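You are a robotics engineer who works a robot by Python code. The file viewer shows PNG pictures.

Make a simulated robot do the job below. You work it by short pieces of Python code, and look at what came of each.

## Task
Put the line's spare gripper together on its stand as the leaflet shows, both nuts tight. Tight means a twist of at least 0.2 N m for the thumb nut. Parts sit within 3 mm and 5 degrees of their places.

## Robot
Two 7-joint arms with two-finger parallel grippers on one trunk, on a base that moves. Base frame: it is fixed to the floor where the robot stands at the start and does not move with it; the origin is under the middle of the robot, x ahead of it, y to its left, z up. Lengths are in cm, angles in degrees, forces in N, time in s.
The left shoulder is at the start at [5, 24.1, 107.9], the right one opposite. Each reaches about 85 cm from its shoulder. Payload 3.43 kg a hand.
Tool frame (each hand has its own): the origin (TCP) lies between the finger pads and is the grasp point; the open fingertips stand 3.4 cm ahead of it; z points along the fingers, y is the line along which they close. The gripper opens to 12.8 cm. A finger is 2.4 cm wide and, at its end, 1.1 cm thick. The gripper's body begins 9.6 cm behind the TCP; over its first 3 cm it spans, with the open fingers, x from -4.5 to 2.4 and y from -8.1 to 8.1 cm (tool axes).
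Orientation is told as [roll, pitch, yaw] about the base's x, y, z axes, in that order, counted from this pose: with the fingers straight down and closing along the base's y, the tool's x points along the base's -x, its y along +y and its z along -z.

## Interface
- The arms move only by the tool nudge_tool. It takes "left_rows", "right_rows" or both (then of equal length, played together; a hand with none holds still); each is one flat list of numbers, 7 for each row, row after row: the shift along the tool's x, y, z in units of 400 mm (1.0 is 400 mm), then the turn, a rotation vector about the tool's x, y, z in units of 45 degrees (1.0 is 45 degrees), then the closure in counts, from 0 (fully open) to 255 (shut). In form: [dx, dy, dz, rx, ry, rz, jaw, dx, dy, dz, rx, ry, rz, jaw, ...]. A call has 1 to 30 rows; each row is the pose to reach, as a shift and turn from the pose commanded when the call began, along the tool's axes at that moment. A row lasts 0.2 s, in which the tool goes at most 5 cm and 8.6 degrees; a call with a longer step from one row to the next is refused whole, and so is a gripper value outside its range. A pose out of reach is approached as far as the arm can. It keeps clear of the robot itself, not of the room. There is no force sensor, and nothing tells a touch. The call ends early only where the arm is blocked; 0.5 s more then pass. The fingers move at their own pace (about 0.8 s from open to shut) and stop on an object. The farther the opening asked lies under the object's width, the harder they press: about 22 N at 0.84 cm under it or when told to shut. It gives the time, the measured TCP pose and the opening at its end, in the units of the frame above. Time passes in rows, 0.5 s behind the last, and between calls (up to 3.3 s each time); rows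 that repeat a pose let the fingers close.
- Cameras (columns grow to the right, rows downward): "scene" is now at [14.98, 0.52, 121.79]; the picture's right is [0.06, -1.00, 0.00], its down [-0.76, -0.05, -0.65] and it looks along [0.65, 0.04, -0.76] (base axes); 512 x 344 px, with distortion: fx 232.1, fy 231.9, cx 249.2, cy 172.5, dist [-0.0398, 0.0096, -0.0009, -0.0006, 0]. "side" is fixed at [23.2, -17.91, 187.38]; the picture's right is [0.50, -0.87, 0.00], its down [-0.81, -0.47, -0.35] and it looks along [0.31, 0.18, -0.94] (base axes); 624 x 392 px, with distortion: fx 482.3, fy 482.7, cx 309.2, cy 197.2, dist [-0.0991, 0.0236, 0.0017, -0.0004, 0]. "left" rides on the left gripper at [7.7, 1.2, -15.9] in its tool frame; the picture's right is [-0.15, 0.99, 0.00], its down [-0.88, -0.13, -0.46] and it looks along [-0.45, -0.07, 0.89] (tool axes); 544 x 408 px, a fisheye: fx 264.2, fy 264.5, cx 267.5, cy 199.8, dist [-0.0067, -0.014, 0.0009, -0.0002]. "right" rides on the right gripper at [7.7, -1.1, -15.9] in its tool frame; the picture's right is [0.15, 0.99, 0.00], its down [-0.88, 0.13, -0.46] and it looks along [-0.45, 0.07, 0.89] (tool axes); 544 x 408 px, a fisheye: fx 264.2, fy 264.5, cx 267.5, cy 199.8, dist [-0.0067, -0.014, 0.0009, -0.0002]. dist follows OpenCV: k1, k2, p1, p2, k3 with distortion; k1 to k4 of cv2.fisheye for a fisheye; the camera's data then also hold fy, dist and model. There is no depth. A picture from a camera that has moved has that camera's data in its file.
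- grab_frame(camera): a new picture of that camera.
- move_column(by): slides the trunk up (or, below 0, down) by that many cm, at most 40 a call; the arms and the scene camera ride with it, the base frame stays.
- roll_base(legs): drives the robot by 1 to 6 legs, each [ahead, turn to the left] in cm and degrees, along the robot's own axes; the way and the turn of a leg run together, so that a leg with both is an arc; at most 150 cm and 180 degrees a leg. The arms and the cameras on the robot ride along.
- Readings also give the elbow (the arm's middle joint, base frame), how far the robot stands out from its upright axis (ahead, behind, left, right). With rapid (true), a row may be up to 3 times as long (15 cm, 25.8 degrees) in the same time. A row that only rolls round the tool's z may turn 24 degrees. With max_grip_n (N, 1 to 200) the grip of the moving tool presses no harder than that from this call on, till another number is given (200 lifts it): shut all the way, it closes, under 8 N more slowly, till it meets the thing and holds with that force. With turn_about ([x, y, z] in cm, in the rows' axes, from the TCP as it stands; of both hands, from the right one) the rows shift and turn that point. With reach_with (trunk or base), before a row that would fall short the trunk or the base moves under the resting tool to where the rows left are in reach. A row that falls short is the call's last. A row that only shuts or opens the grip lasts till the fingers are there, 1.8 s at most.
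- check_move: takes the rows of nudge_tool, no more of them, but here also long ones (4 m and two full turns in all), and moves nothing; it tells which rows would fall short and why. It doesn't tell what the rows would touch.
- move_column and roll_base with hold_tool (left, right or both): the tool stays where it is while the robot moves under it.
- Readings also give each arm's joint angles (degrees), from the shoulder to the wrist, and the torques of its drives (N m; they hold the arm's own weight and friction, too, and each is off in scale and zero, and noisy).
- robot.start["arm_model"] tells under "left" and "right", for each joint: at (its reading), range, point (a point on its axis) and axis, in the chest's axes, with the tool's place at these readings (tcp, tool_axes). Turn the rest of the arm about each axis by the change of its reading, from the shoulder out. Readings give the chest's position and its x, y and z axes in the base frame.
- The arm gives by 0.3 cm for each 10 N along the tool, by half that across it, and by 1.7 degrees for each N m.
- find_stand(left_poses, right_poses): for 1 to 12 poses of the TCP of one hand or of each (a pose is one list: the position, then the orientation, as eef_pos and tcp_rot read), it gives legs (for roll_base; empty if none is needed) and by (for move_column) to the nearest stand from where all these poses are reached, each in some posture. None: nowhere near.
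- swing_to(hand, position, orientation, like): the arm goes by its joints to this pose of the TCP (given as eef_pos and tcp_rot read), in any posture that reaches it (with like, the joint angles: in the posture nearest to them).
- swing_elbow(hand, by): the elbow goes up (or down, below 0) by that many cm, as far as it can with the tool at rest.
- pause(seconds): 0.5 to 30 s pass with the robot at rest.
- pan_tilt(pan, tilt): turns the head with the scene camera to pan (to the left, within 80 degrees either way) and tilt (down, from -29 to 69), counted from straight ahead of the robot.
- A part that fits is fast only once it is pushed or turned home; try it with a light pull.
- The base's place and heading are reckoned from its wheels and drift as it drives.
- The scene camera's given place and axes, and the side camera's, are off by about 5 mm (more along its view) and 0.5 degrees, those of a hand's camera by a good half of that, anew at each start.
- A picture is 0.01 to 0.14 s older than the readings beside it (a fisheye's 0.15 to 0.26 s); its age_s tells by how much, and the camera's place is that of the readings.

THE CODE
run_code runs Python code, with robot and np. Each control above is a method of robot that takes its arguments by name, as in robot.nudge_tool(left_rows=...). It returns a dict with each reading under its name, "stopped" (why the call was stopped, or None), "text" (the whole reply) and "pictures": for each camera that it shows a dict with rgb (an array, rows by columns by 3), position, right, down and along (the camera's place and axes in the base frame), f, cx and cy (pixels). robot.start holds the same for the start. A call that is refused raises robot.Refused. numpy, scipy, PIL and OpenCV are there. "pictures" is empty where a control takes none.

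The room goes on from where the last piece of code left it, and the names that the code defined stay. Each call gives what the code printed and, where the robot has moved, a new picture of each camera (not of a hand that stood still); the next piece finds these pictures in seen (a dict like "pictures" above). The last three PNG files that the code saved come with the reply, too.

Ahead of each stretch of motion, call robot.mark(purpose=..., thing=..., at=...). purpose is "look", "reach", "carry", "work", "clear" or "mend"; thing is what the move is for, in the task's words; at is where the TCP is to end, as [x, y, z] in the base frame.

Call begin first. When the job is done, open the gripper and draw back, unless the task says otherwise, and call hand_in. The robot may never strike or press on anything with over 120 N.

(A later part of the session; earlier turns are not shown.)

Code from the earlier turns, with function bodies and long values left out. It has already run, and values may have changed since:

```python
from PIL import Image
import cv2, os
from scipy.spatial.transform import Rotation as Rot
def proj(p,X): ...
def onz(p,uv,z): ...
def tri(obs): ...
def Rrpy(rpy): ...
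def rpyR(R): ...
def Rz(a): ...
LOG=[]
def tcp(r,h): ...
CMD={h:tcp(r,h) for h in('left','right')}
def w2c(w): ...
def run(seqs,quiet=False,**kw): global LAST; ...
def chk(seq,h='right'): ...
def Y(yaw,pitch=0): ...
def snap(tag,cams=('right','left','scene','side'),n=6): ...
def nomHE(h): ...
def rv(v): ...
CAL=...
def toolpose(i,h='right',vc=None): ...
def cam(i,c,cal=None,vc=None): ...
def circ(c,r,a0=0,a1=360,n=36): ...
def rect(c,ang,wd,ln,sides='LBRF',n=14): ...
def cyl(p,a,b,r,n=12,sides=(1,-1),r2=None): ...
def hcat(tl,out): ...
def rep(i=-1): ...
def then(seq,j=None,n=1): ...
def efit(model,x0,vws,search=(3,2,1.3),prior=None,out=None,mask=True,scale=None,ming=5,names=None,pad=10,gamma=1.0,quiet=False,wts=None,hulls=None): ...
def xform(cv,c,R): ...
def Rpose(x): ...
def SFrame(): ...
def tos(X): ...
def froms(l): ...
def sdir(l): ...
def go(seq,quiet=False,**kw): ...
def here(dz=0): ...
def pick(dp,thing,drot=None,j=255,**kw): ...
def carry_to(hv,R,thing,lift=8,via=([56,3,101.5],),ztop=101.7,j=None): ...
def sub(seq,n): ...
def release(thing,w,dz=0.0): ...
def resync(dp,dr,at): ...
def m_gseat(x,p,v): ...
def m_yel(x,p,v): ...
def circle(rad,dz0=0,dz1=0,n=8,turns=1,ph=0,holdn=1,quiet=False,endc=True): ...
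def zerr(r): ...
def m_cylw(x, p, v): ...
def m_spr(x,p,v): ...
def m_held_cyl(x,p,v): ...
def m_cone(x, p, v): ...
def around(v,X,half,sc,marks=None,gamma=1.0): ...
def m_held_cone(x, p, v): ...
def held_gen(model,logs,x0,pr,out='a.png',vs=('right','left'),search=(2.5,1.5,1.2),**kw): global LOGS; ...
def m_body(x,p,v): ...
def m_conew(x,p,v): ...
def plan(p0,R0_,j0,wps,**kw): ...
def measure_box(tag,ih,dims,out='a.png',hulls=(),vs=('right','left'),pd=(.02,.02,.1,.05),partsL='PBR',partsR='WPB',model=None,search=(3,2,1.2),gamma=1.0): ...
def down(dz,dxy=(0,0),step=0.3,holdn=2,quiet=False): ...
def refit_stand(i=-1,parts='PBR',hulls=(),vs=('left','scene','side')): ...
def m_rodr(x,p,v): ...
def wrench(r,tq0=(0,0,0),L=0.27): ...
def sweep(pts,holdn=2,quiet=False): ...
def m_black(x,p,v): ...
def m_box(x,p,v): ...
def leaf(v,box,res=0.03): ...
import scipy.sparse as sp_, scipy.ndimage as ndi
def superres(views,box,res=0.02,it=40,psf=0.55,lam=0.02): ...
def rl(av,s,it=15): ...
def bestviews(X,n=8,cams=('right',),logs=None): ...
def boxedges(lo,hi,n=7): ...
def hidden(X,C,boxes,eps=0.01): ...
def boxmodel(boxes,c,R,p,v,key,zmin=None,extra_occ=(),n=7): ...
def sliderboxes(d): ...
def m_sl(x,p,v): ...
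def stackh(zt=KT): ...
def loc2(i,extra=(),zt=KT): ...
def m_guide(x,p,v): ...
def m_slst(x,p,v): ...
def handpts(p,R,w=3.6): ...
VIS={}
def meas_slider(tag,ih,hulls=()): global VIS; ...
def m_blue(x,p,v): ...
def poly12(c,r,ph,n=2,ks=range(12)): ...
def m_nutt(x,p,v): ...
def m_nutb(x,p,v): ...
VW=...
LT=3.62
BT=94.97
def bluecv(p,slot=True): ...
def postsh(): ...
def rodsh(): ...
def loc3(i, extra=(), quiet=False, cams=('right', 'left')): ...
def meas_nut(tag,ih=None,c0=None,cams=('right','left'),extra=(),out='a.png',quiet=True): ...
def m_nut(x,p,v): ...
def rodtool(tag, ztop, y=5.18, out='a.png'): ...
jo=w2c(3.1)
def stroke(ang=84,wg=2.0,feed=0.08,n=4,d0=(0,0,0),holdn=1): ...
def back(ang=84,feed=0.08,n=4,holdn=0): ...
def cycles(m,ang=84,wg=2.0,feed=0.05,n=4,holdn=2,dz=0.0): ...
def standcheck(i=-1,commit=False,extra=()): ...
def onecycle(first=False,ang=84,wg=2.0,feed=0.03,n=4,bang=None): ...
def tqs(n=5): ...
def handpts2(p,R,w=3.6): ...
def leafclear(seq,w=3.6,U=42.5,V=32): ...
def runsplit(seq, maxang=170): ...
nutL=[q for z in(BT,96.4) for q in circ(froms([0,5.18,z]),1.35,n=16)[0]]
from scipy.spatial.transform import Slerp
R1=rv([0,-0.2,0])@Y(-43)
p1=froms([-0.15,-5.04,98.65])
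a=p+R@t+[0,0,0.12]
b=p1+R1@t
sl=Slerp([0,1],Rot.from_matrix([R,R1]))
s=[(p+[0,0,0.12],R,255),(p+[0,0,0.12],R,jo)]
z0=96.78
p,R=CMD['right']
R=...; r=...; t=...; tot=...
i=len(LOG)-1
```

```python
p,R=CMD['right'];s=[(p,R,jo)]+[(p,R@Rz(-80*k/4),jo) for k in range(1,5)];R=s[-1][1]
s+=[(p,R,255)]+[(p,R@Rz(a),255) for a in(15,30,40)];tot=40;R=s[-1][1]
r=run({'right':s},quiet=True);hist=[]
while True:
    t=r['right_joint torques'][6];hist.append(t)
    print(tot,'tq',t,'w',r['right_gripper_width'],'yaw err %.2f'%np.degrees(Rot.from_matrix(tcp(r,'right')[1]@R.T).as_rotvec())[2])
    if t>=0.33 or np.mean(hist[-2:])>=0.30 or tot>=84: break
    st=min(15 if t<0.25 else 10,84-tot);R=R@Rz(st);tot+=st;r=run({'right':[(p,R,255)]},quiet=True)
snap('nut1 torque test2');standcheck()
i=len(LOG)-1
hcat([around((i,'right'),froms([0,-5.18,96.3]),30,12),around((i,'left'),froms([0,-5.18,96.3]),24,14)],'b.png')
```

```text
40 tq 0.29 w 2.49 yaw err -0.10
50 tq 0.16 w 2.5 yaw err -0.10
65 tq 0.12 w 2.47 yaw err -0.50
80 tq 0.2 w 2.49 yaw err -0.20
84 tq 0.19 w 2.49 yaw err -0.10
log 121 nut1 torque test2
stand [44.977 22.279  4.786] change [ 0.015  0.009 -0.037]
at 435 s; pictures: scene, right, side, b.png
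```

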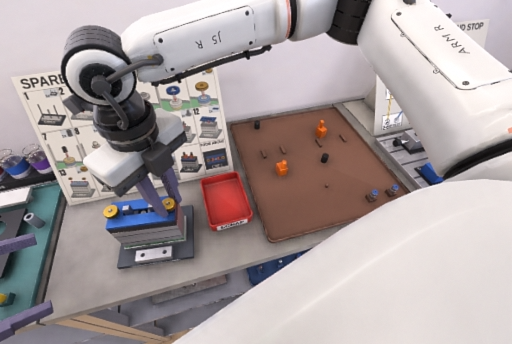

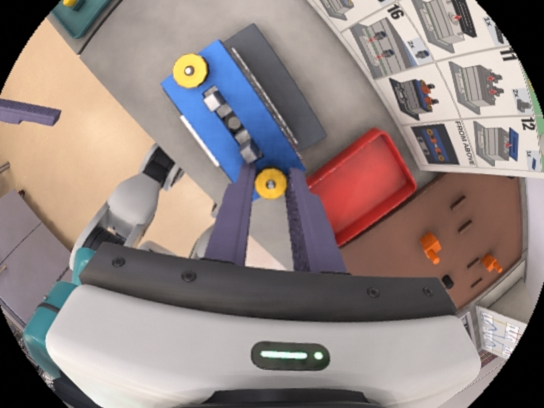

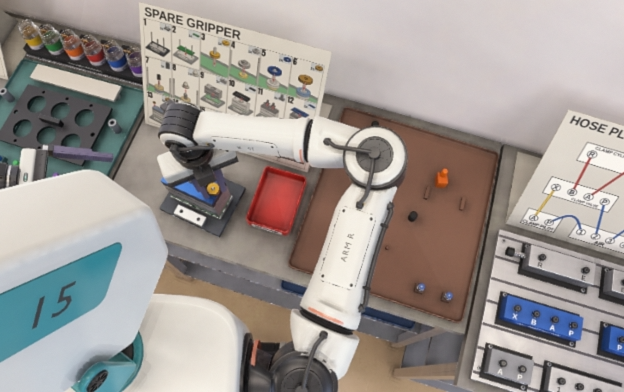

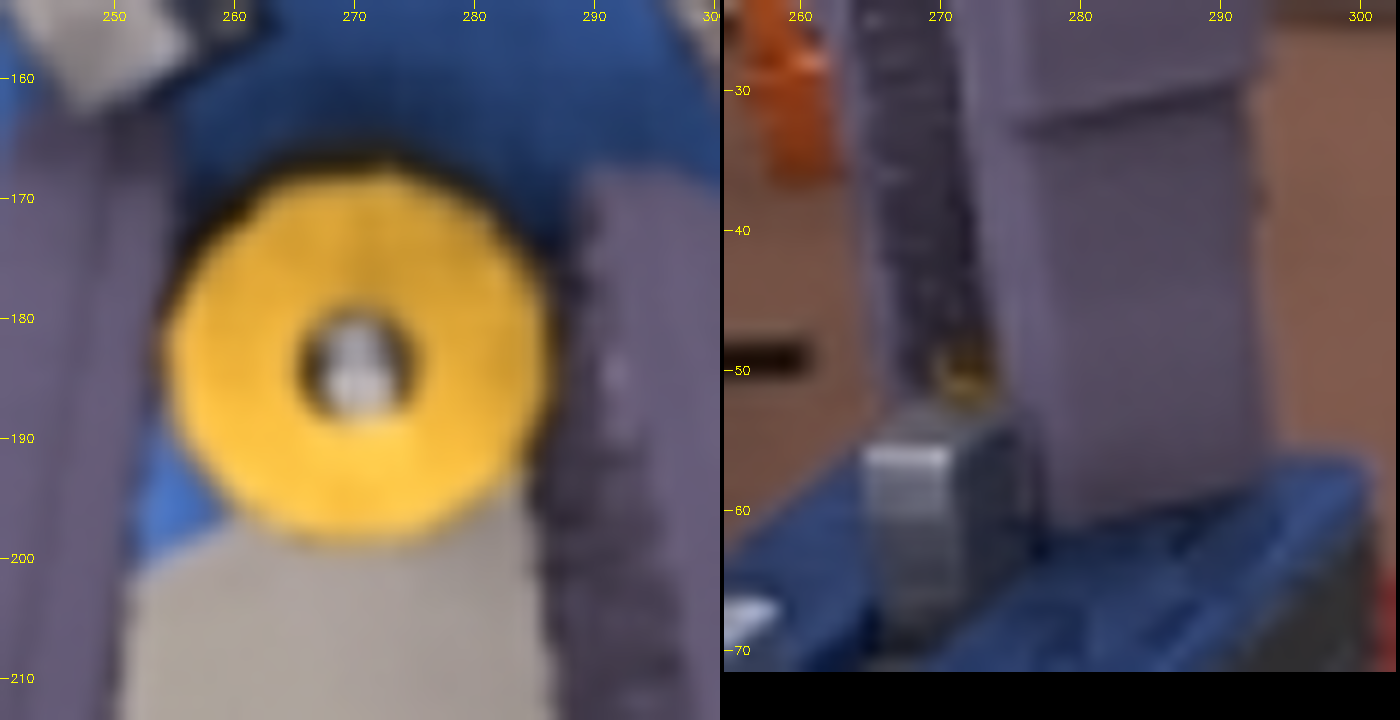

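```python
def nutphase(i,c0,show=False):
    p=cam(i,'right');c=np.array(c0,float)
    th=np.radians(np.arange(0,360,2.));rs=np.arange(0.9,1.6,0.01)
    for it in range(3):
        X=c+np.stack([np.outer(np.cos(th),rs),np.outer(np.sin(th),rs),np.zeros((len(th),len(rs)))],-1)
        uv=proj(p,X.reshape(-1,3)).astype(np.float32).reshape(len(th),len(rs),2)
        im=cv2.remap(p['rgb'].astype(np.float32),uv[...,0],uv[...,1],cv2.INTER_CUBIC)
        yv=im[...,0]*0.6+im[...,1]*0.4-im[...,2]*0.6
        g=-np.gradient(ndi.gaussian_filter1d(yv,2,axis=1),axis=1);g=np.clip(g,0,None)**3
        re=(g*rs).sum(1)/g.sum(1)
        A=np.c_[np.ones_like(th),np.cos(th),np.sin(th)];k=np.linalg.lstsq(A,re,rcond=None)[0];c[:2]+=k[1:]
    res=re-ndi.gaussian_filter1d(re,9,mode='wrap')
    H=np.array([(res*np.exp(-1j*n*th)).mean()*2 for n in range(8,25)])
    n=12;ph=(-np.degrees(np.angle(H[n-8]))/n)%30
    yw=rpyR(toolpose(i)[1])[2]
    print(i,LOG[i]['tag'],'r %.3f'%k[0],'best n',8+np.argsort(-abs(H))[:3],np.sort(abs(H))[::-1][:3].round(3),'vertex at %.1f'%ph,'rel. to fingers %.1f'%((ph-yw-90)%30),'yaw %.1f'%yw,'w',LOG[i]['r']['right_gripper_width'])
    return ph
for i in (24,25,67,68): nutphase(i,[70.15,-25.44,85.45])
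for i in (89,90,91): tp,tR=toolpose(i);nutphase(i,tp+tR@[0.16,0.03,3.03])
for i,z in ((99,96.75),(105,96.37),(104,96.37),(106,96.37),(107,96.37),(110,96.37),(111,96.37),(114,96.37),(115,96.37),(116,96.37),(120,96.37),(121,96.37)): nutphase(i,froms([0,5.18,z]))
print()
for i,z in ((115,96.78),(116,96.78),(119,96.37),(120,96.37),(121,96.37)): nutphase(i,froms([0,-5.18,z]))
```

```text
24 over ring r 1.235 best n [12 17 13] [0.016 0.004 0.004] vertex at 2.1 rel. to fingers 10.0 yaw -97.9 w 5.08
25 ring gripped r 1.233 best n [12 11 10] [0.012 0.004 0.003] vertex at 3.3 rel. to fingers 11.3 yaw -98.0 w 3.76
67 over slider2 r 1.245 best n [12 11 15] [0.013 0.003 0.003] vertex at 2.9 rel. to fingers 24.0 yaw -21.1 w 3.58
68 slider2 gripped r 1.238 best n [12  8 15] [0.014 0.004 0.003] vertex at 2.1 rel. to fingers 22.4 yaw -20.2 w 0.91
89 nut2 over rod r 1.245 best n [ 9  8 12] [0.01  0.009 0.008] vertex at 18.3 rel. to fingers 20.7 yaw 87.6 w 2.46
90 nut2 at tip r 1.243 best n [ 9 12  8] [0.01  0.007 0.007] vertex at 17.3 rel. to fingers 19.7 yaw 87.5 w 2.46
91 nut2 on tip r 1.243 best n [12  9  8] [0.009 0.009 0.006] vertex at 17.0 rel. to fingers 19.4 yaw 87.6 w 2.46
99 nut2 stroke1 end r 1.236 best n [12 11 10] [0.011 0.007 0.007] vertex at 16.2 rel. to fingers 23.9 yaw -127.8 w 2.52
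105 nut2 near tight r 1.229 best n [12 10 11] [0.016 0.008 0.008] vertex at 24.5 rel. to fingers 2.0 yaw -127.5 w 2.52
104 nut2 after 16b r 1.271 best n [12  8 18] [0.013 0.007 0.005] vertex at 18.3 rel. to fingers 5.9 yaw -47.6 w 3.14
106 nut2 after 23 r 1.273 best n [ 8  9 12] [0.013 0.01  0.01 ] vertex at 23.2 rel. to fingers 6.5 yaw -43.3 w 3.14
107 nut2 torque test r 1.261 best n [12  8  9] [0.011 0.008 0.008] vertex at 19.2 rel. to fingers 17.1 yaw -57.9 w 2.44
110 nut1 over rod r 1.248 best n [12  9 11] [0.015 0.004 0.003] vertex at 21.7 rel. to fingers 21.9 yaw -60.2 w 2.49
111 nut1 at tip r 1.251 best n [12 11 10] [0.012 0.003 0.003] vertex at 20.9 rel. to fingers 21.1 yaw -60.2 w 2.49
114 nut1 on thread r 1.251 best n [12 24 13] [0.016 0.003 0.003] vertex at 22.1 rel. to fingers 22.3 yaw -60.2 w 2.49
115 nut1 started r 1.249 best n [12 11 13] [0.016 0.004 0.003] vertex at 21.1 rel. to fingers 3.4 yaw -102.3 w 2.49
116 nut1 ready r 1.252 best n [12 11 14] [0.013 0.006 0.003] vertex at 21.8 rel. to fingers 4.9 yaw -43.1 w 3.1
120 nut1 torque test r 1.242 best n [12 11 16] [0.012 0.003 0.003] vertex at 19.2 rel. to fingers 22.3 yaw -123.1 w 2.46
121 nut1 torque test2 r 1.242 best n [12 10  9] [0.014 0.004 0.004] vertex at 20.6 rel. to fingers 27.6 yaw -127.0 w 2.49

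115 nut1 started r 1.241 best n [12  9  8] [0.014 0.009 0.007] vertex at 15.3 rel. to fingers 27.6 yaw -102.3 w 2.49
116 nut1 ready r 1.257 best n [12  8 11] [0.017 0.008 0.006] vertex at 14.2 rel. to fingers 27.3 yaw -43.1 w 3.1
119 nut1 after 16 r 1.251 best n [12 11 13] [0.016 0.009 0.009] vertex at 23.0 rel. to fingers 8.4 yaw -45.4 w 3.12
120 nut1 torque test r 1.225 best n [12 14  8] [0.015 0.007 0.006] vertex at 9.5 rel. to fingers 12.7 yaw -123.1 w 2.46
121 nut1 torque test2 r 1.222 best n [12 10 11] [0.012 0.006 0.004] vertex at 22.1 rel. to fingers 29.1 yaw -127.0 w 2.49
at 435 s; pictures: none, as the robot has not moved
```

```python
p,R=CMD['right'];s=[(p,R,jo)]+[(p,R@Rz(-70*k/3),jo) for k in range(1,4)];R=s[-1][1]
r=run({'right':s+[(p,R,255)]},quiet=True);tot=0;cN=froms([0,-5.18,96.37])
def probe():
    snap('nut1 probe %d'%tot,cams=('right','left'),n=4);i=len(LOG)-1
    ph=nutphase(i,cN);print('   ',tot,'tq',r['right_joint torques'][6],'yaw err %.2f'%np.degrees(Rot.from_matrix(tcp(r,'right')[1]@R.T).as_rotvec())[2]);return ph
probe()
while tot<30:
    R=R@Rz(5);tot+=5;r=run({'right':[(p,R,255)]},quiet=True);probe()
    if r['right_joint torques'][6]>=0.3: break
```

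```text
log 122 nut1 probe 0
122 nut1 probe 0 r 1.235 best n [10 14  9] [0.011 0.011 0.008] vertex at 23.4 rel. to fingers 20.5 yaw -57.1 w 2.46
    0 tq 0.03 yaw err 0.00
log 123 nut1 probe 5
123 nut1 probe 5 r 1.235 best n [13 14 15] [0.012 0.011 0.009] vertex at 24.0 rel. to fingers 26.0 yaw -62.1 w 2.49
    5 tq 0.22 yaw err -0.10
log 124 nut1 probe 10
124 nut1 probe 10 r 1.230 best n [ 9 12 10] [0.013 0.013 0.01 ] vertex at 19.5 rel. to fingers 26.5 yaw -67.0 w 2.49
    10 tq 0.18 yaw err 0.00
log 125 nut1 probe 15
125 nut1 probe 15 r 1.226 best n [ 9 13 12] [0.013 0.013 0.012] vertex at 24.5 rel. to fingers 6.7 yaw -72.1 w 2.49
    15 tq 0.13 yaw err -0.10
log 126 nut1 probe 20
126 nut1 probe 20 r 1.232 best n [12  9  8] [0.019 0.01  0.009] vertex at 19.7 rel. to fingers 7.0 yaw -77.3 w 2.46
    20 tq 0.09 yaw err -0.20
log 127 nut1 probe 25
127 nut1 probe 25 r 1.235 best n [12  9 10] [0.02  0.017 0.016] vertex at 19.9 rel. to fingers 11.7 yaw -81.8 w 2.45
    25 tq 0.21 yaw err 0.20
log 128 nut1 probe 30
128 nut1 probe 30 r 1.220 best n [10 11 12] [0.01  0.008 0.007] vertex at 22.5 rel. to fingers 19.1 yaw -86.6 w 2.46
    30 tq 0.29 yaw err 0.40
at 440 s; pictures: scene, right, side
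```

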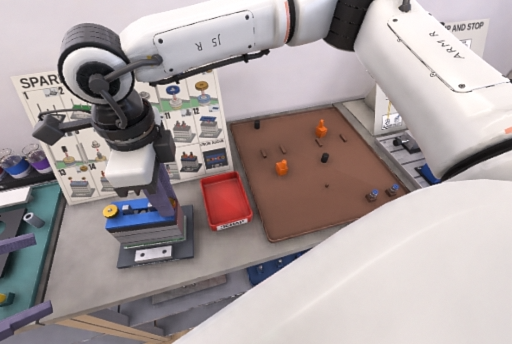

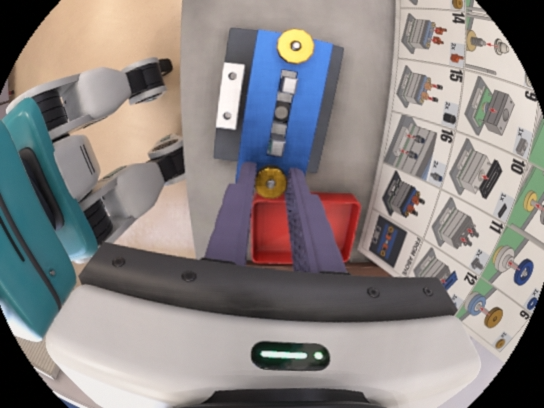

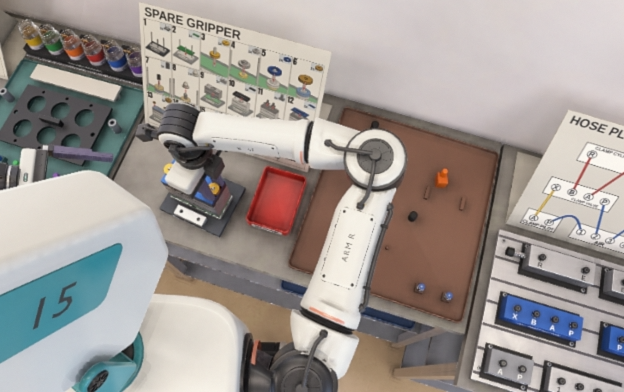

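```python
O1=np.array([64.5,-12.8,86.0]);O2=np.array([75.6,-23.2,86.0])
for nm,X,f in (('o1',O1,'a.png'),('o2',O2,'b.png')):
    bv=bestviews(X,40);print(nm,[(d,i,round(float(np.degrees(np.arccos((cam(i,c)['position']-X)[2]/d))))) for d,i,c in bv])
    pk=bv[:10]
    tl=[around(v[1:],X,38,4) for v in pk]
    tl=[np.pad(t,((0,304-t.shape[0]),(0,304-t.shape[1]),(0,0))) for t in tl]
    Image.fromarray(np.vstack([np.hstack(tl[:5]),np.hstack(tl[5:])])).save(f)
hcat([around((121,'left'),O1,14,12),around((121,'left'),O2,14,12),around((84,'left'),O1,14,12),around((78,'left'),O2,14,12)],'c.png')
```

```text
o1 [(19.4, 12, 24), (20.3, 36, 26), (20.9, 11, 23), (21.7, 85, 33), (21.8, 86, 33), (21.8, 87, 33), (21.8, 88, 33), (22.2, 35, 24), (23.2, 84, 32), (23.4, 109, 44), (24.5, 79, 44), (24.6, 108, 41), (26.6, 46, 39), (26.9, 73, 42), (27.3, 74, 41), (28.0, 67, 42), (28.5, 5, 35), (28.5, 72, 39), (29.1, 19, 50), (29.5, 45, 35), (30.0, 18, 48), (49.3, 121, 54), (49.7, 120, 55)]
o2 [(18.9, 25, 21), (20.6, 24, 19), (21.4, 40, 38), (21.8, 68, 30), (22.5, 46, 24), (22.8, 12, 39), (23.0, 39, 36), (23.7, 67, 29), (25.7, 35, 38), (25.7, 59, 46), (25.9, 45, 21), (27.3, 58, 44), (38.0, 5, 52), (61.5, 121, 62), (61.9, 120, 62), (65.8, 1, 38)]
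at 440 s; pictures: a.png, b.png, c.png
```

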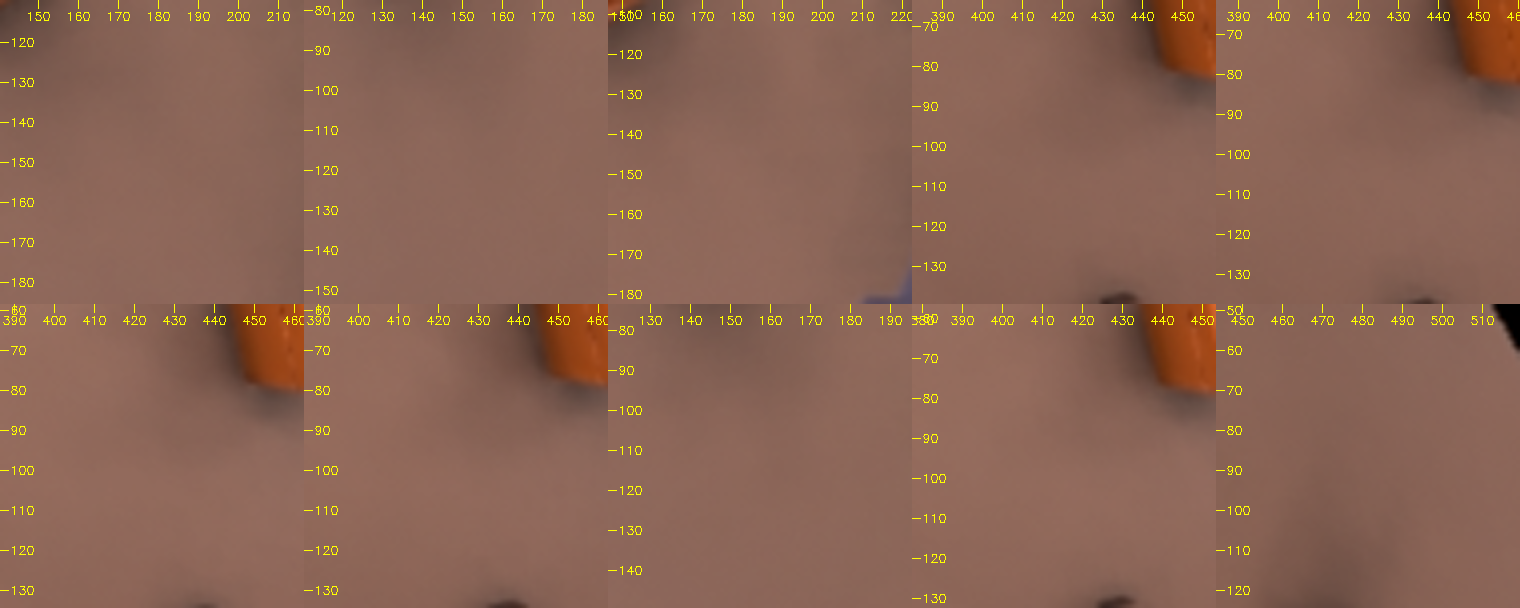

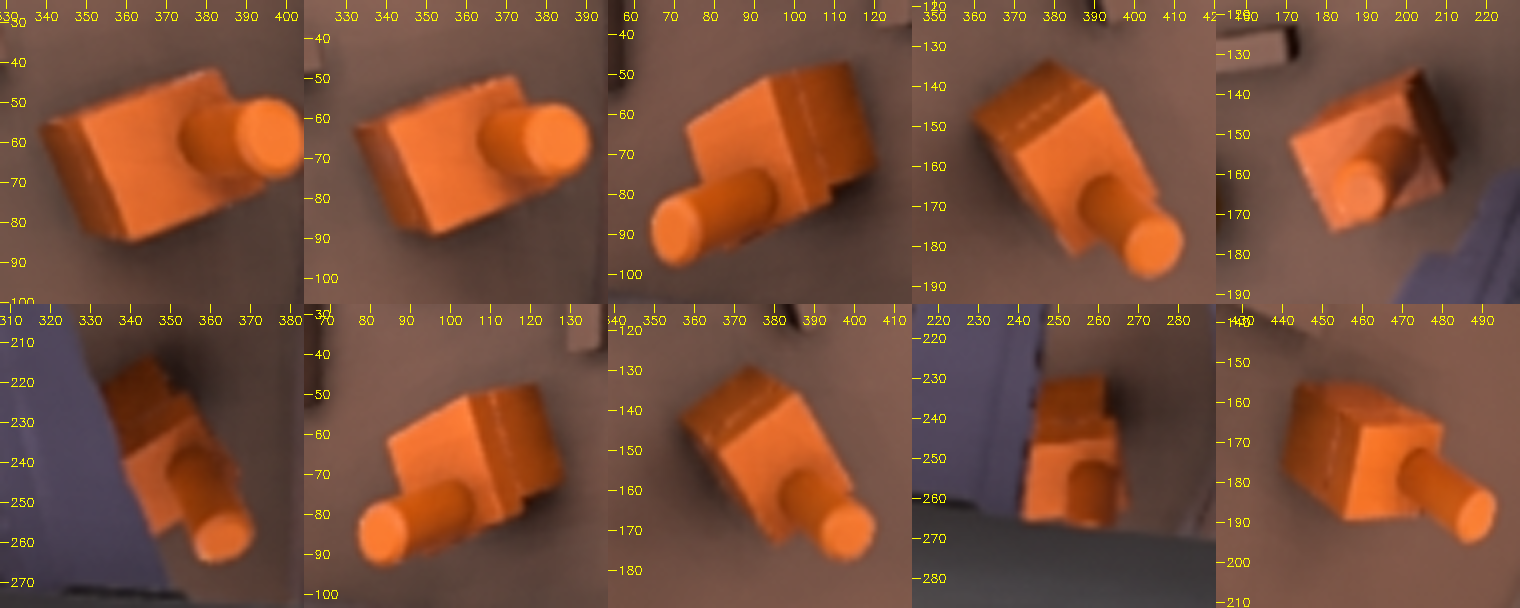

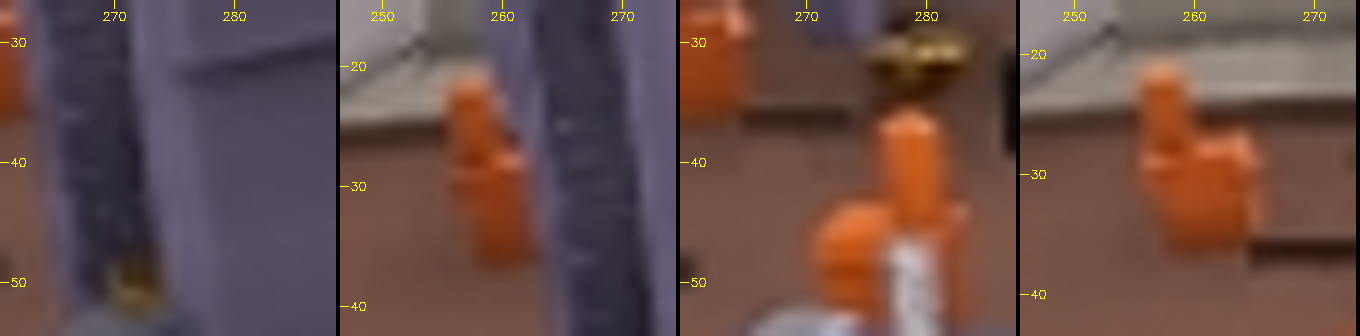

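```python
def T(*ob): 
    X,e=tri([(cam(i,'right'),uv) for i,uv in ob]);print(X.round(2),e);return X
pt=T((25,(396,59)),(40,(70.5,89.5)),(68,(405,179.5)),(59,(487,188)),(46,(188,165)))
a=T((25,(349.5,54)),(68,(370.5,156)),(40,(72.5,63)))
b=T((25,(362,84.5)),(68,(392,141)),(40,(93.5,50.5)))
c=T((25,(381,42)),(68,(385,182)))
for i,uv in ((78,(389,192)),(79,(398,204)),(84,(476,57))): print(onz(cam(i,'right'),uv,89.3))
O1=np.array([61.3,-8,86.5]);bv=bestviews(O1,40);print(bv)
tl=[around(v[1:],O1,38,4) for v in bv[:10]]
tl=[np.pad(t,((0,304-t.shape[0]),(0,304-t.shape[1]),(0,0))) for t in tl]
Image.fromarray(np.vstack([np.hstack(tl[:5]),np.hstack(tl[5:])])).save('a.png')
```

```text
[ 76.22 -22.85  89.07] [[-0.6, -0.3], [-0.4, -0.6], [-0.7, -0.5], [0.9, 0.6], [0.8, -0.7]]
[ 74.53 -23.88  87.27] [[8.6, 17.3], [11.0, -4.9], [4.5, -4.3]]
[ 74.3  -23.52  86.84] [[-9.3, -19.0], [-8.6, 4.8], [-9.1, 4.3]]
[ 79.69 -20.81  80.67] [[8.0, 3.8], [1.1, -7.4]]
[60.31  -8.307 89.3  ]
[60.33  -8.426 89.3  ]
[60.718 -8.629 89.3  ]
[(20.1, 3, 'right'), (20.1, 12, 'right'), (20.7, 36, 'right'), (21.1, 79, 'right'), (21.2, 31, 'right'), (21.5, 11, 'right'), (22.3, 78, 'right'), (22.5, 35, 'right'), (22.8, 30, 'right'), (24.1, 85, 'right'), (24.2, 86, 'right'), (24.3, 87, 'right'), (24.3, 88, 'right'), (24.8, 109, 'right'), (25.5, 84, 'right'), (26.0, 108, 'right'), (26.2, 19, 'right'), (26.6, 5, 'right'), (27.0, 18, 'right'), (28.4, 73, 'right'), (28.8, 74, 'right'), (29.2, 2, 'right'), (29.9, 72, 'right'), (44.6, 121, 'right'), (44.9, 120, 'right'), (47.6, 115, 'right'), (56.6, 1, 'right')]
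at 440 s; pictures: a.png
```

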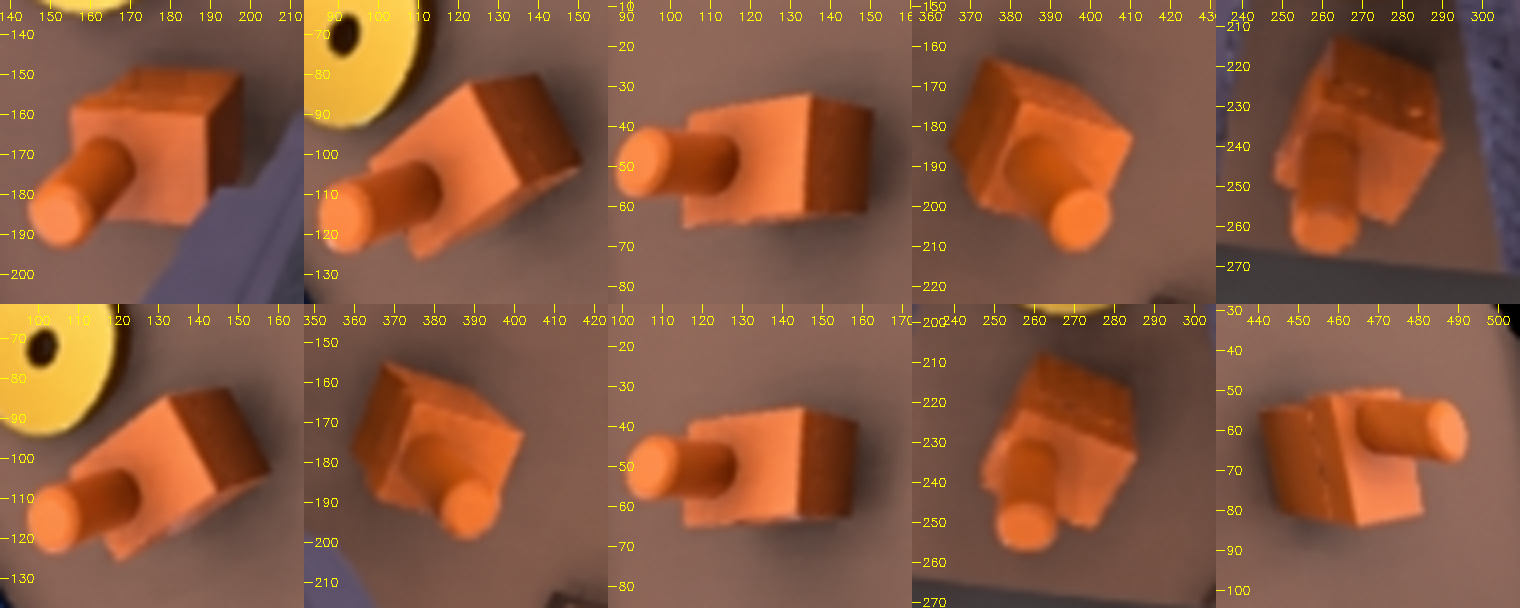

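```python
pt1=T((3,(153,186)),(12,(92,116)),(36,(93,49)),(79,(397.5,203)),(85,(486.5,60)))
for i,qs in ((36,[(135,32),(134,62),(103,65),(105,38)]),(12,[(123,82),(136,109),(111,126),(98,103)]),(3,[(155,158.5),(189,159.5),(187,188)]),(79,[(383,173.5),(410.5,182),(373,200)])):
    print(i,[onz(cam(i,'right'),q,86.8).round(2)[:2] for q in qs])
for i,qs in ((25,[(349.5,54),(362,84.5),(381,42)]),(68,[(370.5,156),(392,141),(385,182)]),(40,[(72.5,63),(93.5,50.5),(103.5,84)]),(46,[(171,151),(182,174),(210,164),(199,139)])):
    print(i,[onz(cam(i,'right'),q,86.8).round(2)[:2] for q in qs])
```

```text
[60.46 -8.36 89.16] [[-0.6, -0.3], [0.5, -0.4], [0.2, 1.0], [1.6, -0.0], [-0.4, -1.2]]
36 [array([62.09, -6.8 ]), array([62.65, -8.96]), array([59.95, -9.51]), array([59.54, -7.45])]
12 [array([62.1 , -6.85]), array([62.52, -9.05]), array([60.03, -9.52]), array([59.49, -7.49])]
3 [array([59.53, -7.46]), array([62.13, -6.78]), array([62.43, -9.04])]
79 [array([59.49, -7.52]), array([62.07, -6.92]), array([60.08, -9.65])]
25 [array([ 74.07, -22.77]), array([ 75.01, -24.71]), array([ 76.24, -21.62])]
68 [array([ 74.95, -24.63]), array([ 74.04, -22.74]), array([ 77.34, -23.48])]
40 [array([ 74.96, -24.72]), array([ 73.96, -22.72]), array([ 76.34, -21.51])]
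46 [array([ 74.02, -22.75]), array([ 75.02, -24.66]), array([ 77.38, -23.49]), array([ 76.35, -21.52])]
at 440 s; pictures: none, as the robot has not moved
```

```python
def orboxes(d):
    w,l,e,h1,h2=d[:5]      # origin: middle of the socket block's underside; +y toward the post
    return [([-w/2,-l/2,0],[w/2,l/2,h1]),([-w/2,-l/2,h1],[w/2,l/2+e,h2])]
def orcurves(d,c,R,p,v,key,zmin=None,n=7):
    w,l,e,h1,h2,o,r,h3=d[:8];B=orboxes(d);C=(p['position']-c)@R
    E=boxedges(*B[0],n=n)+boxedges(*B[1],n=n)
    pl={'position':C};E+=[circ([0,o,h3],r,n=20)]+cyl(pl,[0,o,h2+0.3],[0,o,h3-0.2],r,n=7)
    X=np.vstack([q[0] for q in E]);Tn=np.vstack([q[1] for q in E])
    if (key,v) not in VIS:
        k=~hidden(X,C,B)
        m=len(X)-34;k[:m]&=~hidden(X[:m],C,[([-r*1.1,o-r*1.1,h2],[r*1.1,o+r*1.1,h3])])
        k&=~((abs(X[:,2]-h1)<1e-6)&(X[:,1]<l/2+1e-3))
        if zmin is not None: k&=X[:,2]>zmin
        VIS[(key,v)]=k
    k=VIS[(key,v)];return xform([(X[k],Tn[k])],c,R)
def m_or(x,p,v):
    k=VW.index(v);return orcurves(x[4:12],np.array(x[:3])+[*x[12+2*k:14+2*k],0],Rz(x[3]),p,v,'or')
OD=np.array([2.2,2.2,0.43,1.95,2.7,0.83,0.55,5.05])
def st0(c,hd): return np.array(c)-0.215*np.array([np.cos(np.radians(hd)),np.sin(np.radians(hd))])
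VW=[(i,'right') for i in (3,12,36,79,31,85)];VIS={}
xo1=efit(m_or,[*st0((61.05,-8.22),193.5),84.08,103.5,*OD]+[0,0]*len(VW),VW,prior=[.3,.3,.03,3]+[.15]*8+[.07,.07]*len(VW),out='a.png',search=(2.5,1.5,1.2),quiet=True,ming=4,pad=5);print(xo1[:12])
VW=[(i,'right') for i in (25,40,68,46,12,59)];VIS={}
xo2=efit(m_or,[*st0((75.67,-23.12),27),84.08,-63,*OD]+[0,0]*len(VW),VW,prior=[.3,.3,.03,3]+[.15]*8+[.07,.07]*len(VW),out='b.png',search=(2.5,1.5,1.2),quiet=True,ming=4,pad=5);print(xo2[:12])
```

```text
[ 61.214  -8.15   84.086 102.514   2.155   2.355   0.31    1.93    2.764   0.8     0.581   5.072]
[ 75.54  -23.204  84.084 -62.742   2.174   2.364   0.308   1.924   2.727   0.795   0.584   5.047]
at 440 s; pictures: a.png, b.png
```

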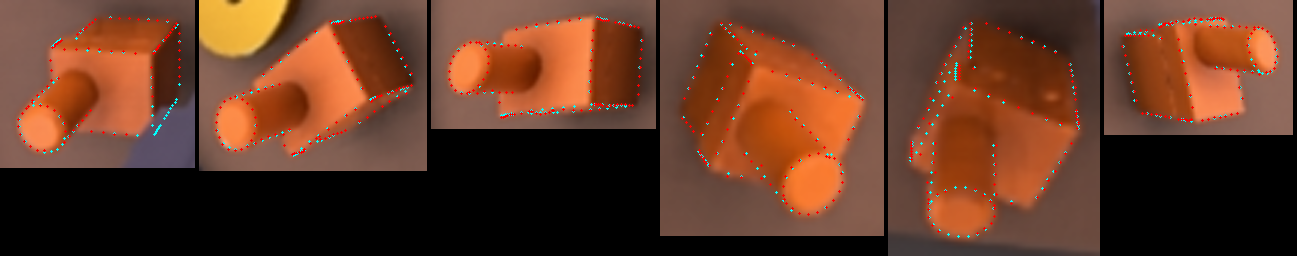

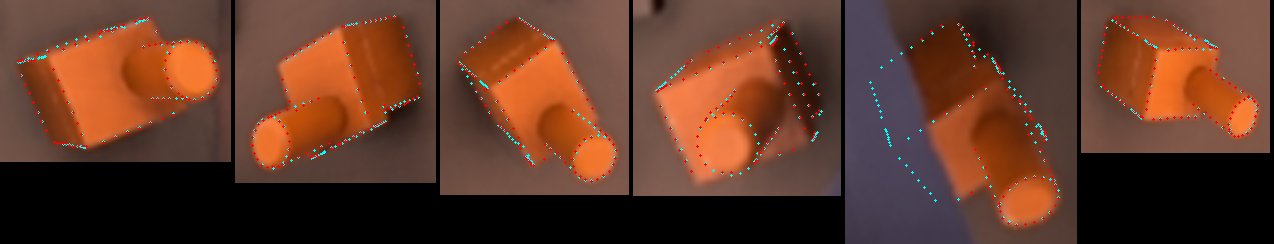

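```python
OD=(xo1[4:12]+xo2[4:12])/2;print(OD)
nutR=[q for z in(BT,96.4) for q in circ(froms([0,-5.18,z]),1.35,n=16)[0]]
def m_post(x,p,v): return xform(rect([0,0,0],0,x[4],x[5],'LBRF',n=8),froms(x[:3]),SFrame()[1]@Rz(x[3]))
loc3(128,[nutL,nutR],quiet=True)
PO={}
for sg in(1,-1):
    PO[sg]=efit(m_post,[0,sg*2.35,96.72,0,0.88,1.1],[(i,'right') for i in(90,110,115,116,128)],prior=[.2,.2,.05,2,.1,.1],out='a.png' if sg==1 else 'b.png',search=(2,1.5,1.2),pad=8)
O1=np.array([xo1[0],xo1[1],84.08]);O2=np.array([xo2[0],xo2[1],84.08])
hv=O1+[0.1,0.15,0.75+LT+1.5];Rg=Y(xo1[3]-270)
p0,R0c=CMD['right']
s=plan(p0,R0c,jo,[(np.array([p0[0],p0[1],102.3]),),(np.array([52,6,101.5]),Y(-115),jo),(hv+[-0.5,0.6,5.5],Rg,w2c(4.2)),(hv+[0,0,0.7],)],blend=2.5)
s+=plan(*s[-1],[(hv,)],n=2)
Rp=Y(CAL['stand'][2]-90);hp=froms([0,-2.35,97.4+0.75+LT])
s2=plan(*s[-1],[(hv+[0,0,6],),(np.array([52,5,103.3]),),(hp+[0,0,2],Rp),(hp,)],blend=2.5)
print(len(s),len(s2),leafclear(s),leafclear(s2));c=chk(sub(s,15)+sub(s2,15))
```

```text
[2.164 2.359 0.309 1.927 2.746 0.797 0.582 5.06 ]
 [ 0.024  2.31  96.662 -1.357  0.821  1.03 ] +- [0.006 0.006 0.02  0.725 0.008 0.011] rms px 0.30 n 118
 [-0.037 -2.311 96.577 -0.798  0.808  1.133] +- [0.004 0.009 0.024 0.677 0.009 0.014] rms px 0.32 n 115
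18 21 9.024728471617456 9.35798176263921
30 rows: every row is in reach
at 440 s; pictures: scene, side, a.png, b.png
```

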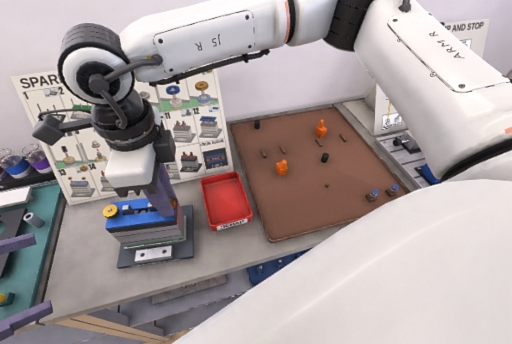

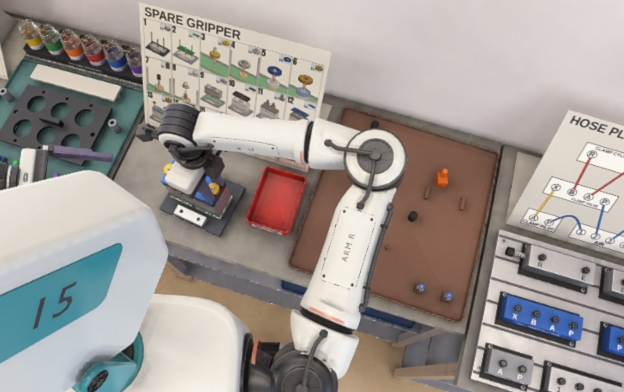

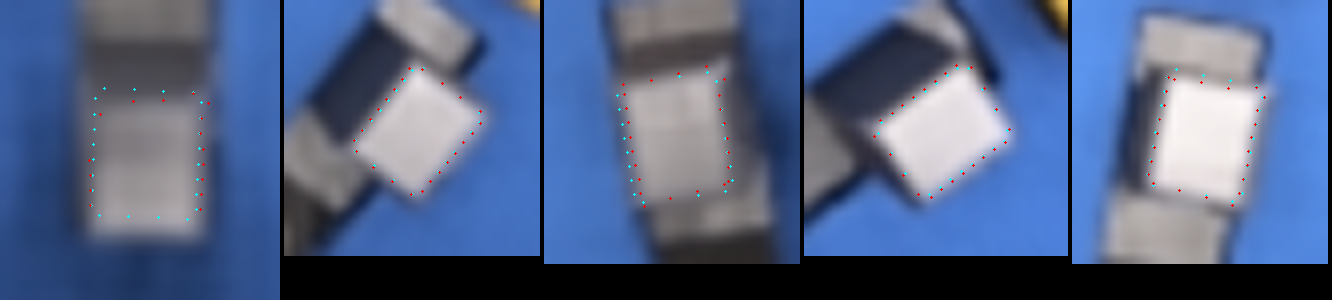

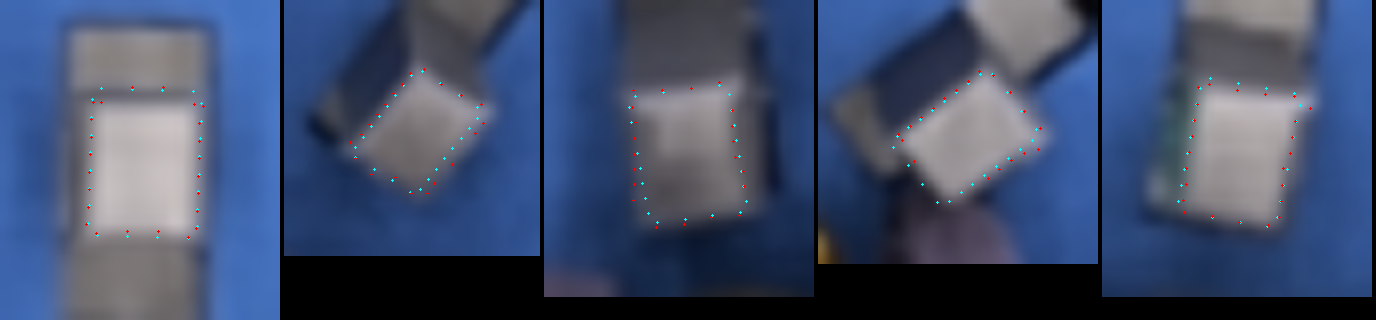

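```python
release('thumb nut',3.1)
robot.mark(purpose="reach",thing="orange finger",at=list(hv))
r=go(then(s,n=2))
snap('over orange1');i=len(LOG)-1
def fit_or(x0,out='a.png',search=(4,2.5,1.2)):
    global VW,VIS
    i=len(LOG)-1;VW=[(i,'right')];VIS={}
    x=efit(m_or,[*x0,*OD,0,0],VW,prior=[.5,.5,.02,3]+[.003]*8+[.001,.001],out=out,search=search,quiet=True,ming=4)
    tp,tR=toolpose(i);print(x[:4],'in tool',tR.T@(x[:3]-tp),'minus tcp',x[:3]-tp,rpyR(tR));rep();return x[:4]
x=fit_or([*O1,xo1[3]])
```

```text
right t=445.9 pos [61.03 -8.23 90.3 ] rot [0.0, 0.1, -168.0] w 4.17 err [-0.284 -0.23   0.35 ] [ 0.021 -0.098 -0.514] 
   q [98.3, 66.5, -110.3, 107.0, -90.6, 76.9, 56.5] tq [8.79, -1.32, 6.39, -0.31, -0.03, 0.07, 0.02] elb [48.57, -34.72, 120.71] chestz 119.29  
log 129 over orange1
[ 61.116  -8.091  84.098 102.54 ] in tool [ 0.12  -0.07   6.144] minus tcp [ 0.106  0.095 -6.144] [  -0.01     0.027 -168.073]
tool [61.01  -8.187 90.242] [  -0.01     0.027 -168.073] minus cmd [-0.304 -0.187  0.292] [ 0.016 -0.025 -0.587]
at 446 s; pictures: scene, right, side, a.png
```

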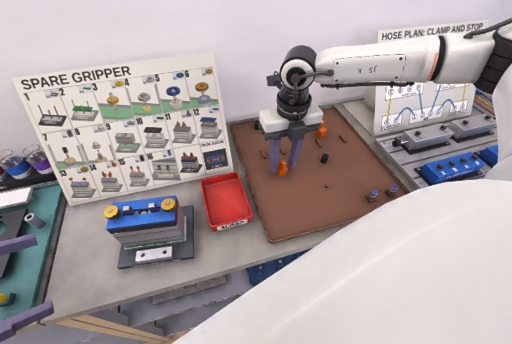

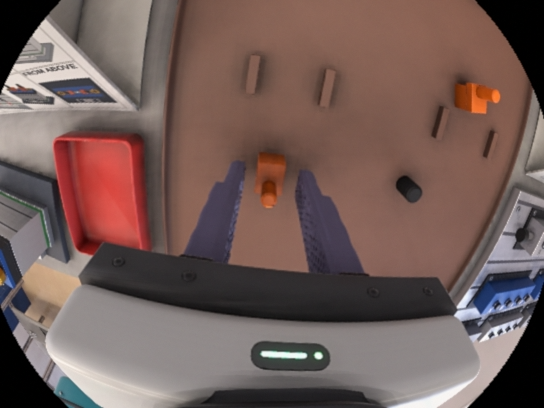

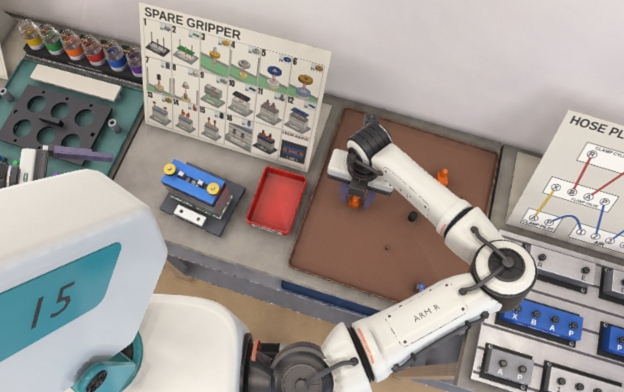

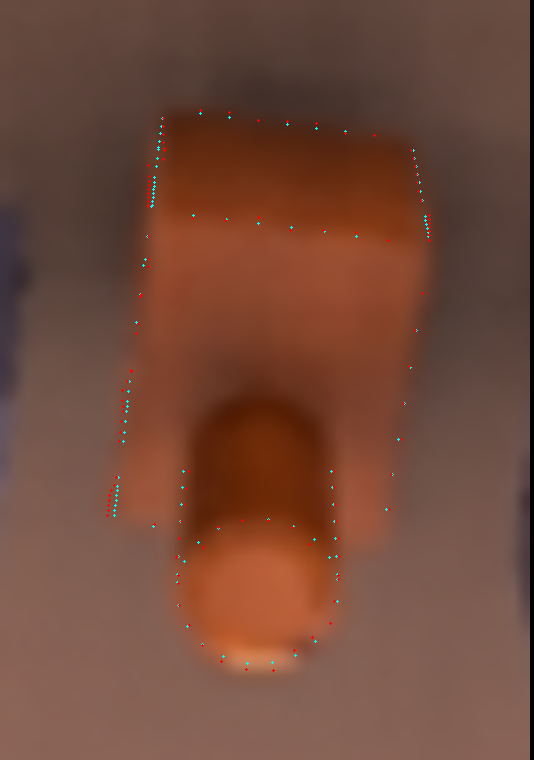

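```python
r=pick(np.array([0.1,0.09,-1.65]),'orange finger',drot=[0,0,0.5])
snap('orange1 gripped');x=fit_or(x,search=(3,2,1.2));tp,tR=toolpose(len(LOG)-1);iho=tR.T@(x[:3]-tp);print(iho)
```

```text
right t=447.8 pos [61.18 -8.18 88.65] rot [-0.1, 0.1, -167.5] w 2.17 err [-0.234 -0.27   0.35 ] [ 0.12  -0.075 -0.513] 
   q [96.2, 65.8, -110.8, 105.8, -91.8, 74.7, 55.7] tq [8.5, -1.31, 6.56, -0.52, -0.01, -0.01, 0.02] elb [48.79, -34.21, 120.04] chestz 119.29  
log 130 orange1 gripped
[ 61.08   -8.281  84.095 102.431] in tool [-0.175  0.055  4.535] minus tcp [-0.156 -0.089 -4.535] [  -0.018    0.046 -167.494]
tool [61.236 -8.192 88.631] [  -0.018    0.046 -167.494] minus cmd [-0.178 -0.282  0.331] [ 0.028 -0.041 -0.508]
[-0.175  0.055  4.535]
at 448 s; pictures: scene, right, side, a.png
```

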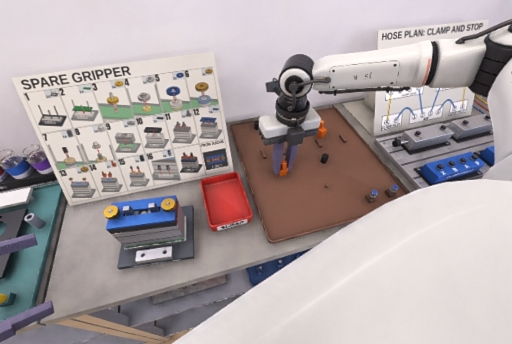

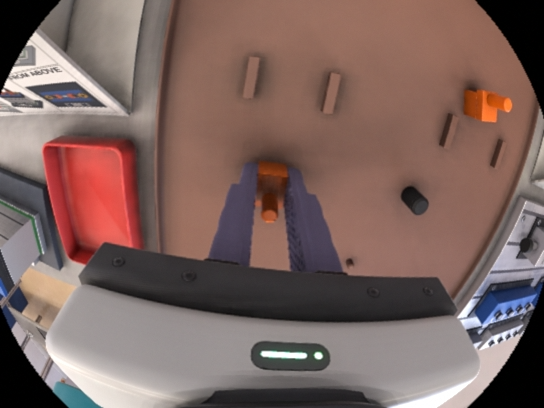

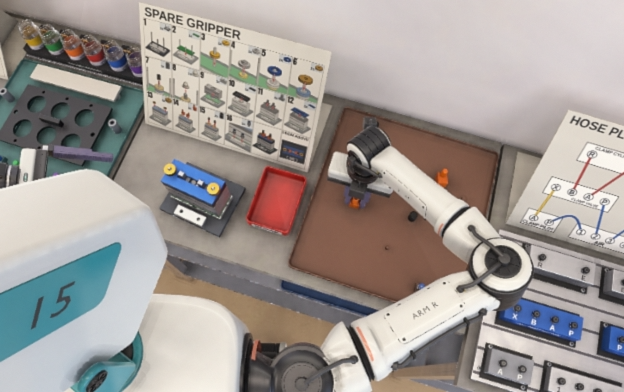

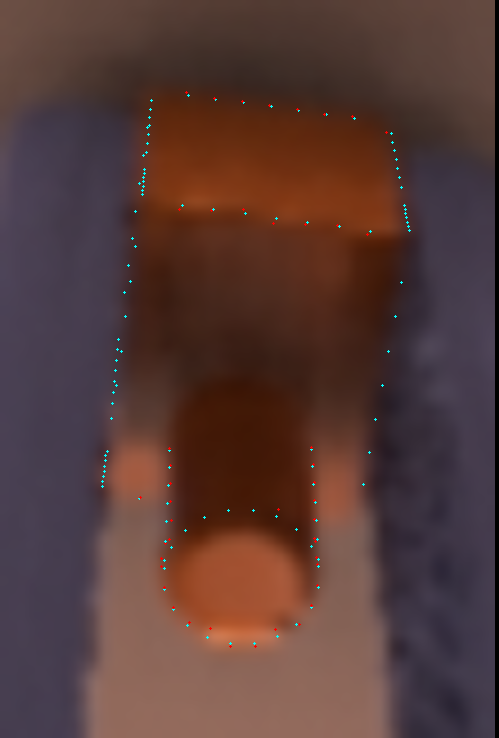

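```python
iho=np.array([-0.175,0.03,4.535])
Rp=Rrpy([0.2,-0.1,CAL['stand'][2]-90-0.4]);hp=froms([-0.04-0.13,-2.31+0.06,97.0])-Rp@iho
r=carry_to(hp,Rp,'orange finger',lift=7,via=([52,5,103.3],),ztop=102.7)
def m_orst(x,p,v): return orcurves(OD,froms(x[:3]),SFrame()[1]@Rz(ORA)@Rpose([0,0,0,x[3],0,0])@rv([x[4],x[5],0]),p,v,'orst',n=9)
def meas_or(tag,ih,sg,extra=(),occ=(),cams=('right','left'),c0=None):
    global VIS,ORA
    if tag: snap(tag)
    ORA=0 if sg==1 else 180
    i=len(LOG)-1;tp,tR=toolpose(i);c=tp+tR@ih if c0 is None else froms(c0)
    ho=[[c+sdir([a*1.15,b*1.5,z]) for a in(1,-1) for b in(1,-1) for z in(0,2.8)],[c+sdir([a*.65,sg*0.8+b*.65,z]) for a in(1,-1) for b in(1,-1) for z in(2.8,5.1)]]
    loc3(i,ho+[nutL,nutR]+list(extra),quiet=False,cams=cams);tp,tR=toolpose(i);c=tos(tp+tR@ih) if c0 is None else np.array(c0,float);a=rpyR(tR)[2]+90-CAL['stand'][2] if c0 is None else 0;VIS={}
    X=efit(m_orst,[*c,a,0,0],[(i,k) for k in cams],prior=[.15,.2,.2,.3 if c0 is None else 2,.3,.2],out='a.png',quiet=True,search=(2.5,1.5,1.2),ming=4,hulls=list(occ))
    print('orange',X,'pred',c,a,'in tool',tR.T@(froms(X[:3])-tp),'tool',rpyR(tR),'cmd',tos(LOG[i]['cmd'][0]));return X
X=meas_or('orange1 over post',iho,-1)
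i=len(LOG)-1;mp=[froms([*PO[s_][:2],96.65]) for s_ in(1,-1)]
hcat([around((i,'right'),mp[1],60,6,marks=mp),around((i,'left'),mp[1]+[0,0,1],30,12,marks=mp)],'b.png')
```

```text
right t=452.9 pos [ 44.97  20.08 101.96] rot [0.4, 0.0, -86.0] w 2.17 err [ 0.048 -0.113  0.425] [ 0.114 -0.192 -0.423] 
   q [103.2, 16.6, -94.0, 96.7, -77.9, 88.5, 14.0] tq [10.93, 0.82, 6.58, -1.31, -0.01, 0.01, 0.04] elb [51.99, -9.1, 125.82] chestz 119.1  
log 131 orange1 over post
loc (131, 'right') [ 0.039  0.002  0.023  0.045 -0.074  0.141] n 124 rms 0.21
loc (131, 'left') [-0.057  0.035 -0.053 -0.031  0.076  0.025] n 79 rms 0.17
orange [-0.101 -2.299 97.322 -0.976 -0.793  0.357] pred [-0.11  -2.324 97.379] -0.7475452841021442 in tool [-0.15   0.039  4.592] tool [  0.491   0.005 -85.924] cmd [ -0.215  -2.067 101.535]
at 453 s; pictures: scene, right, side, a.png, b.png
```

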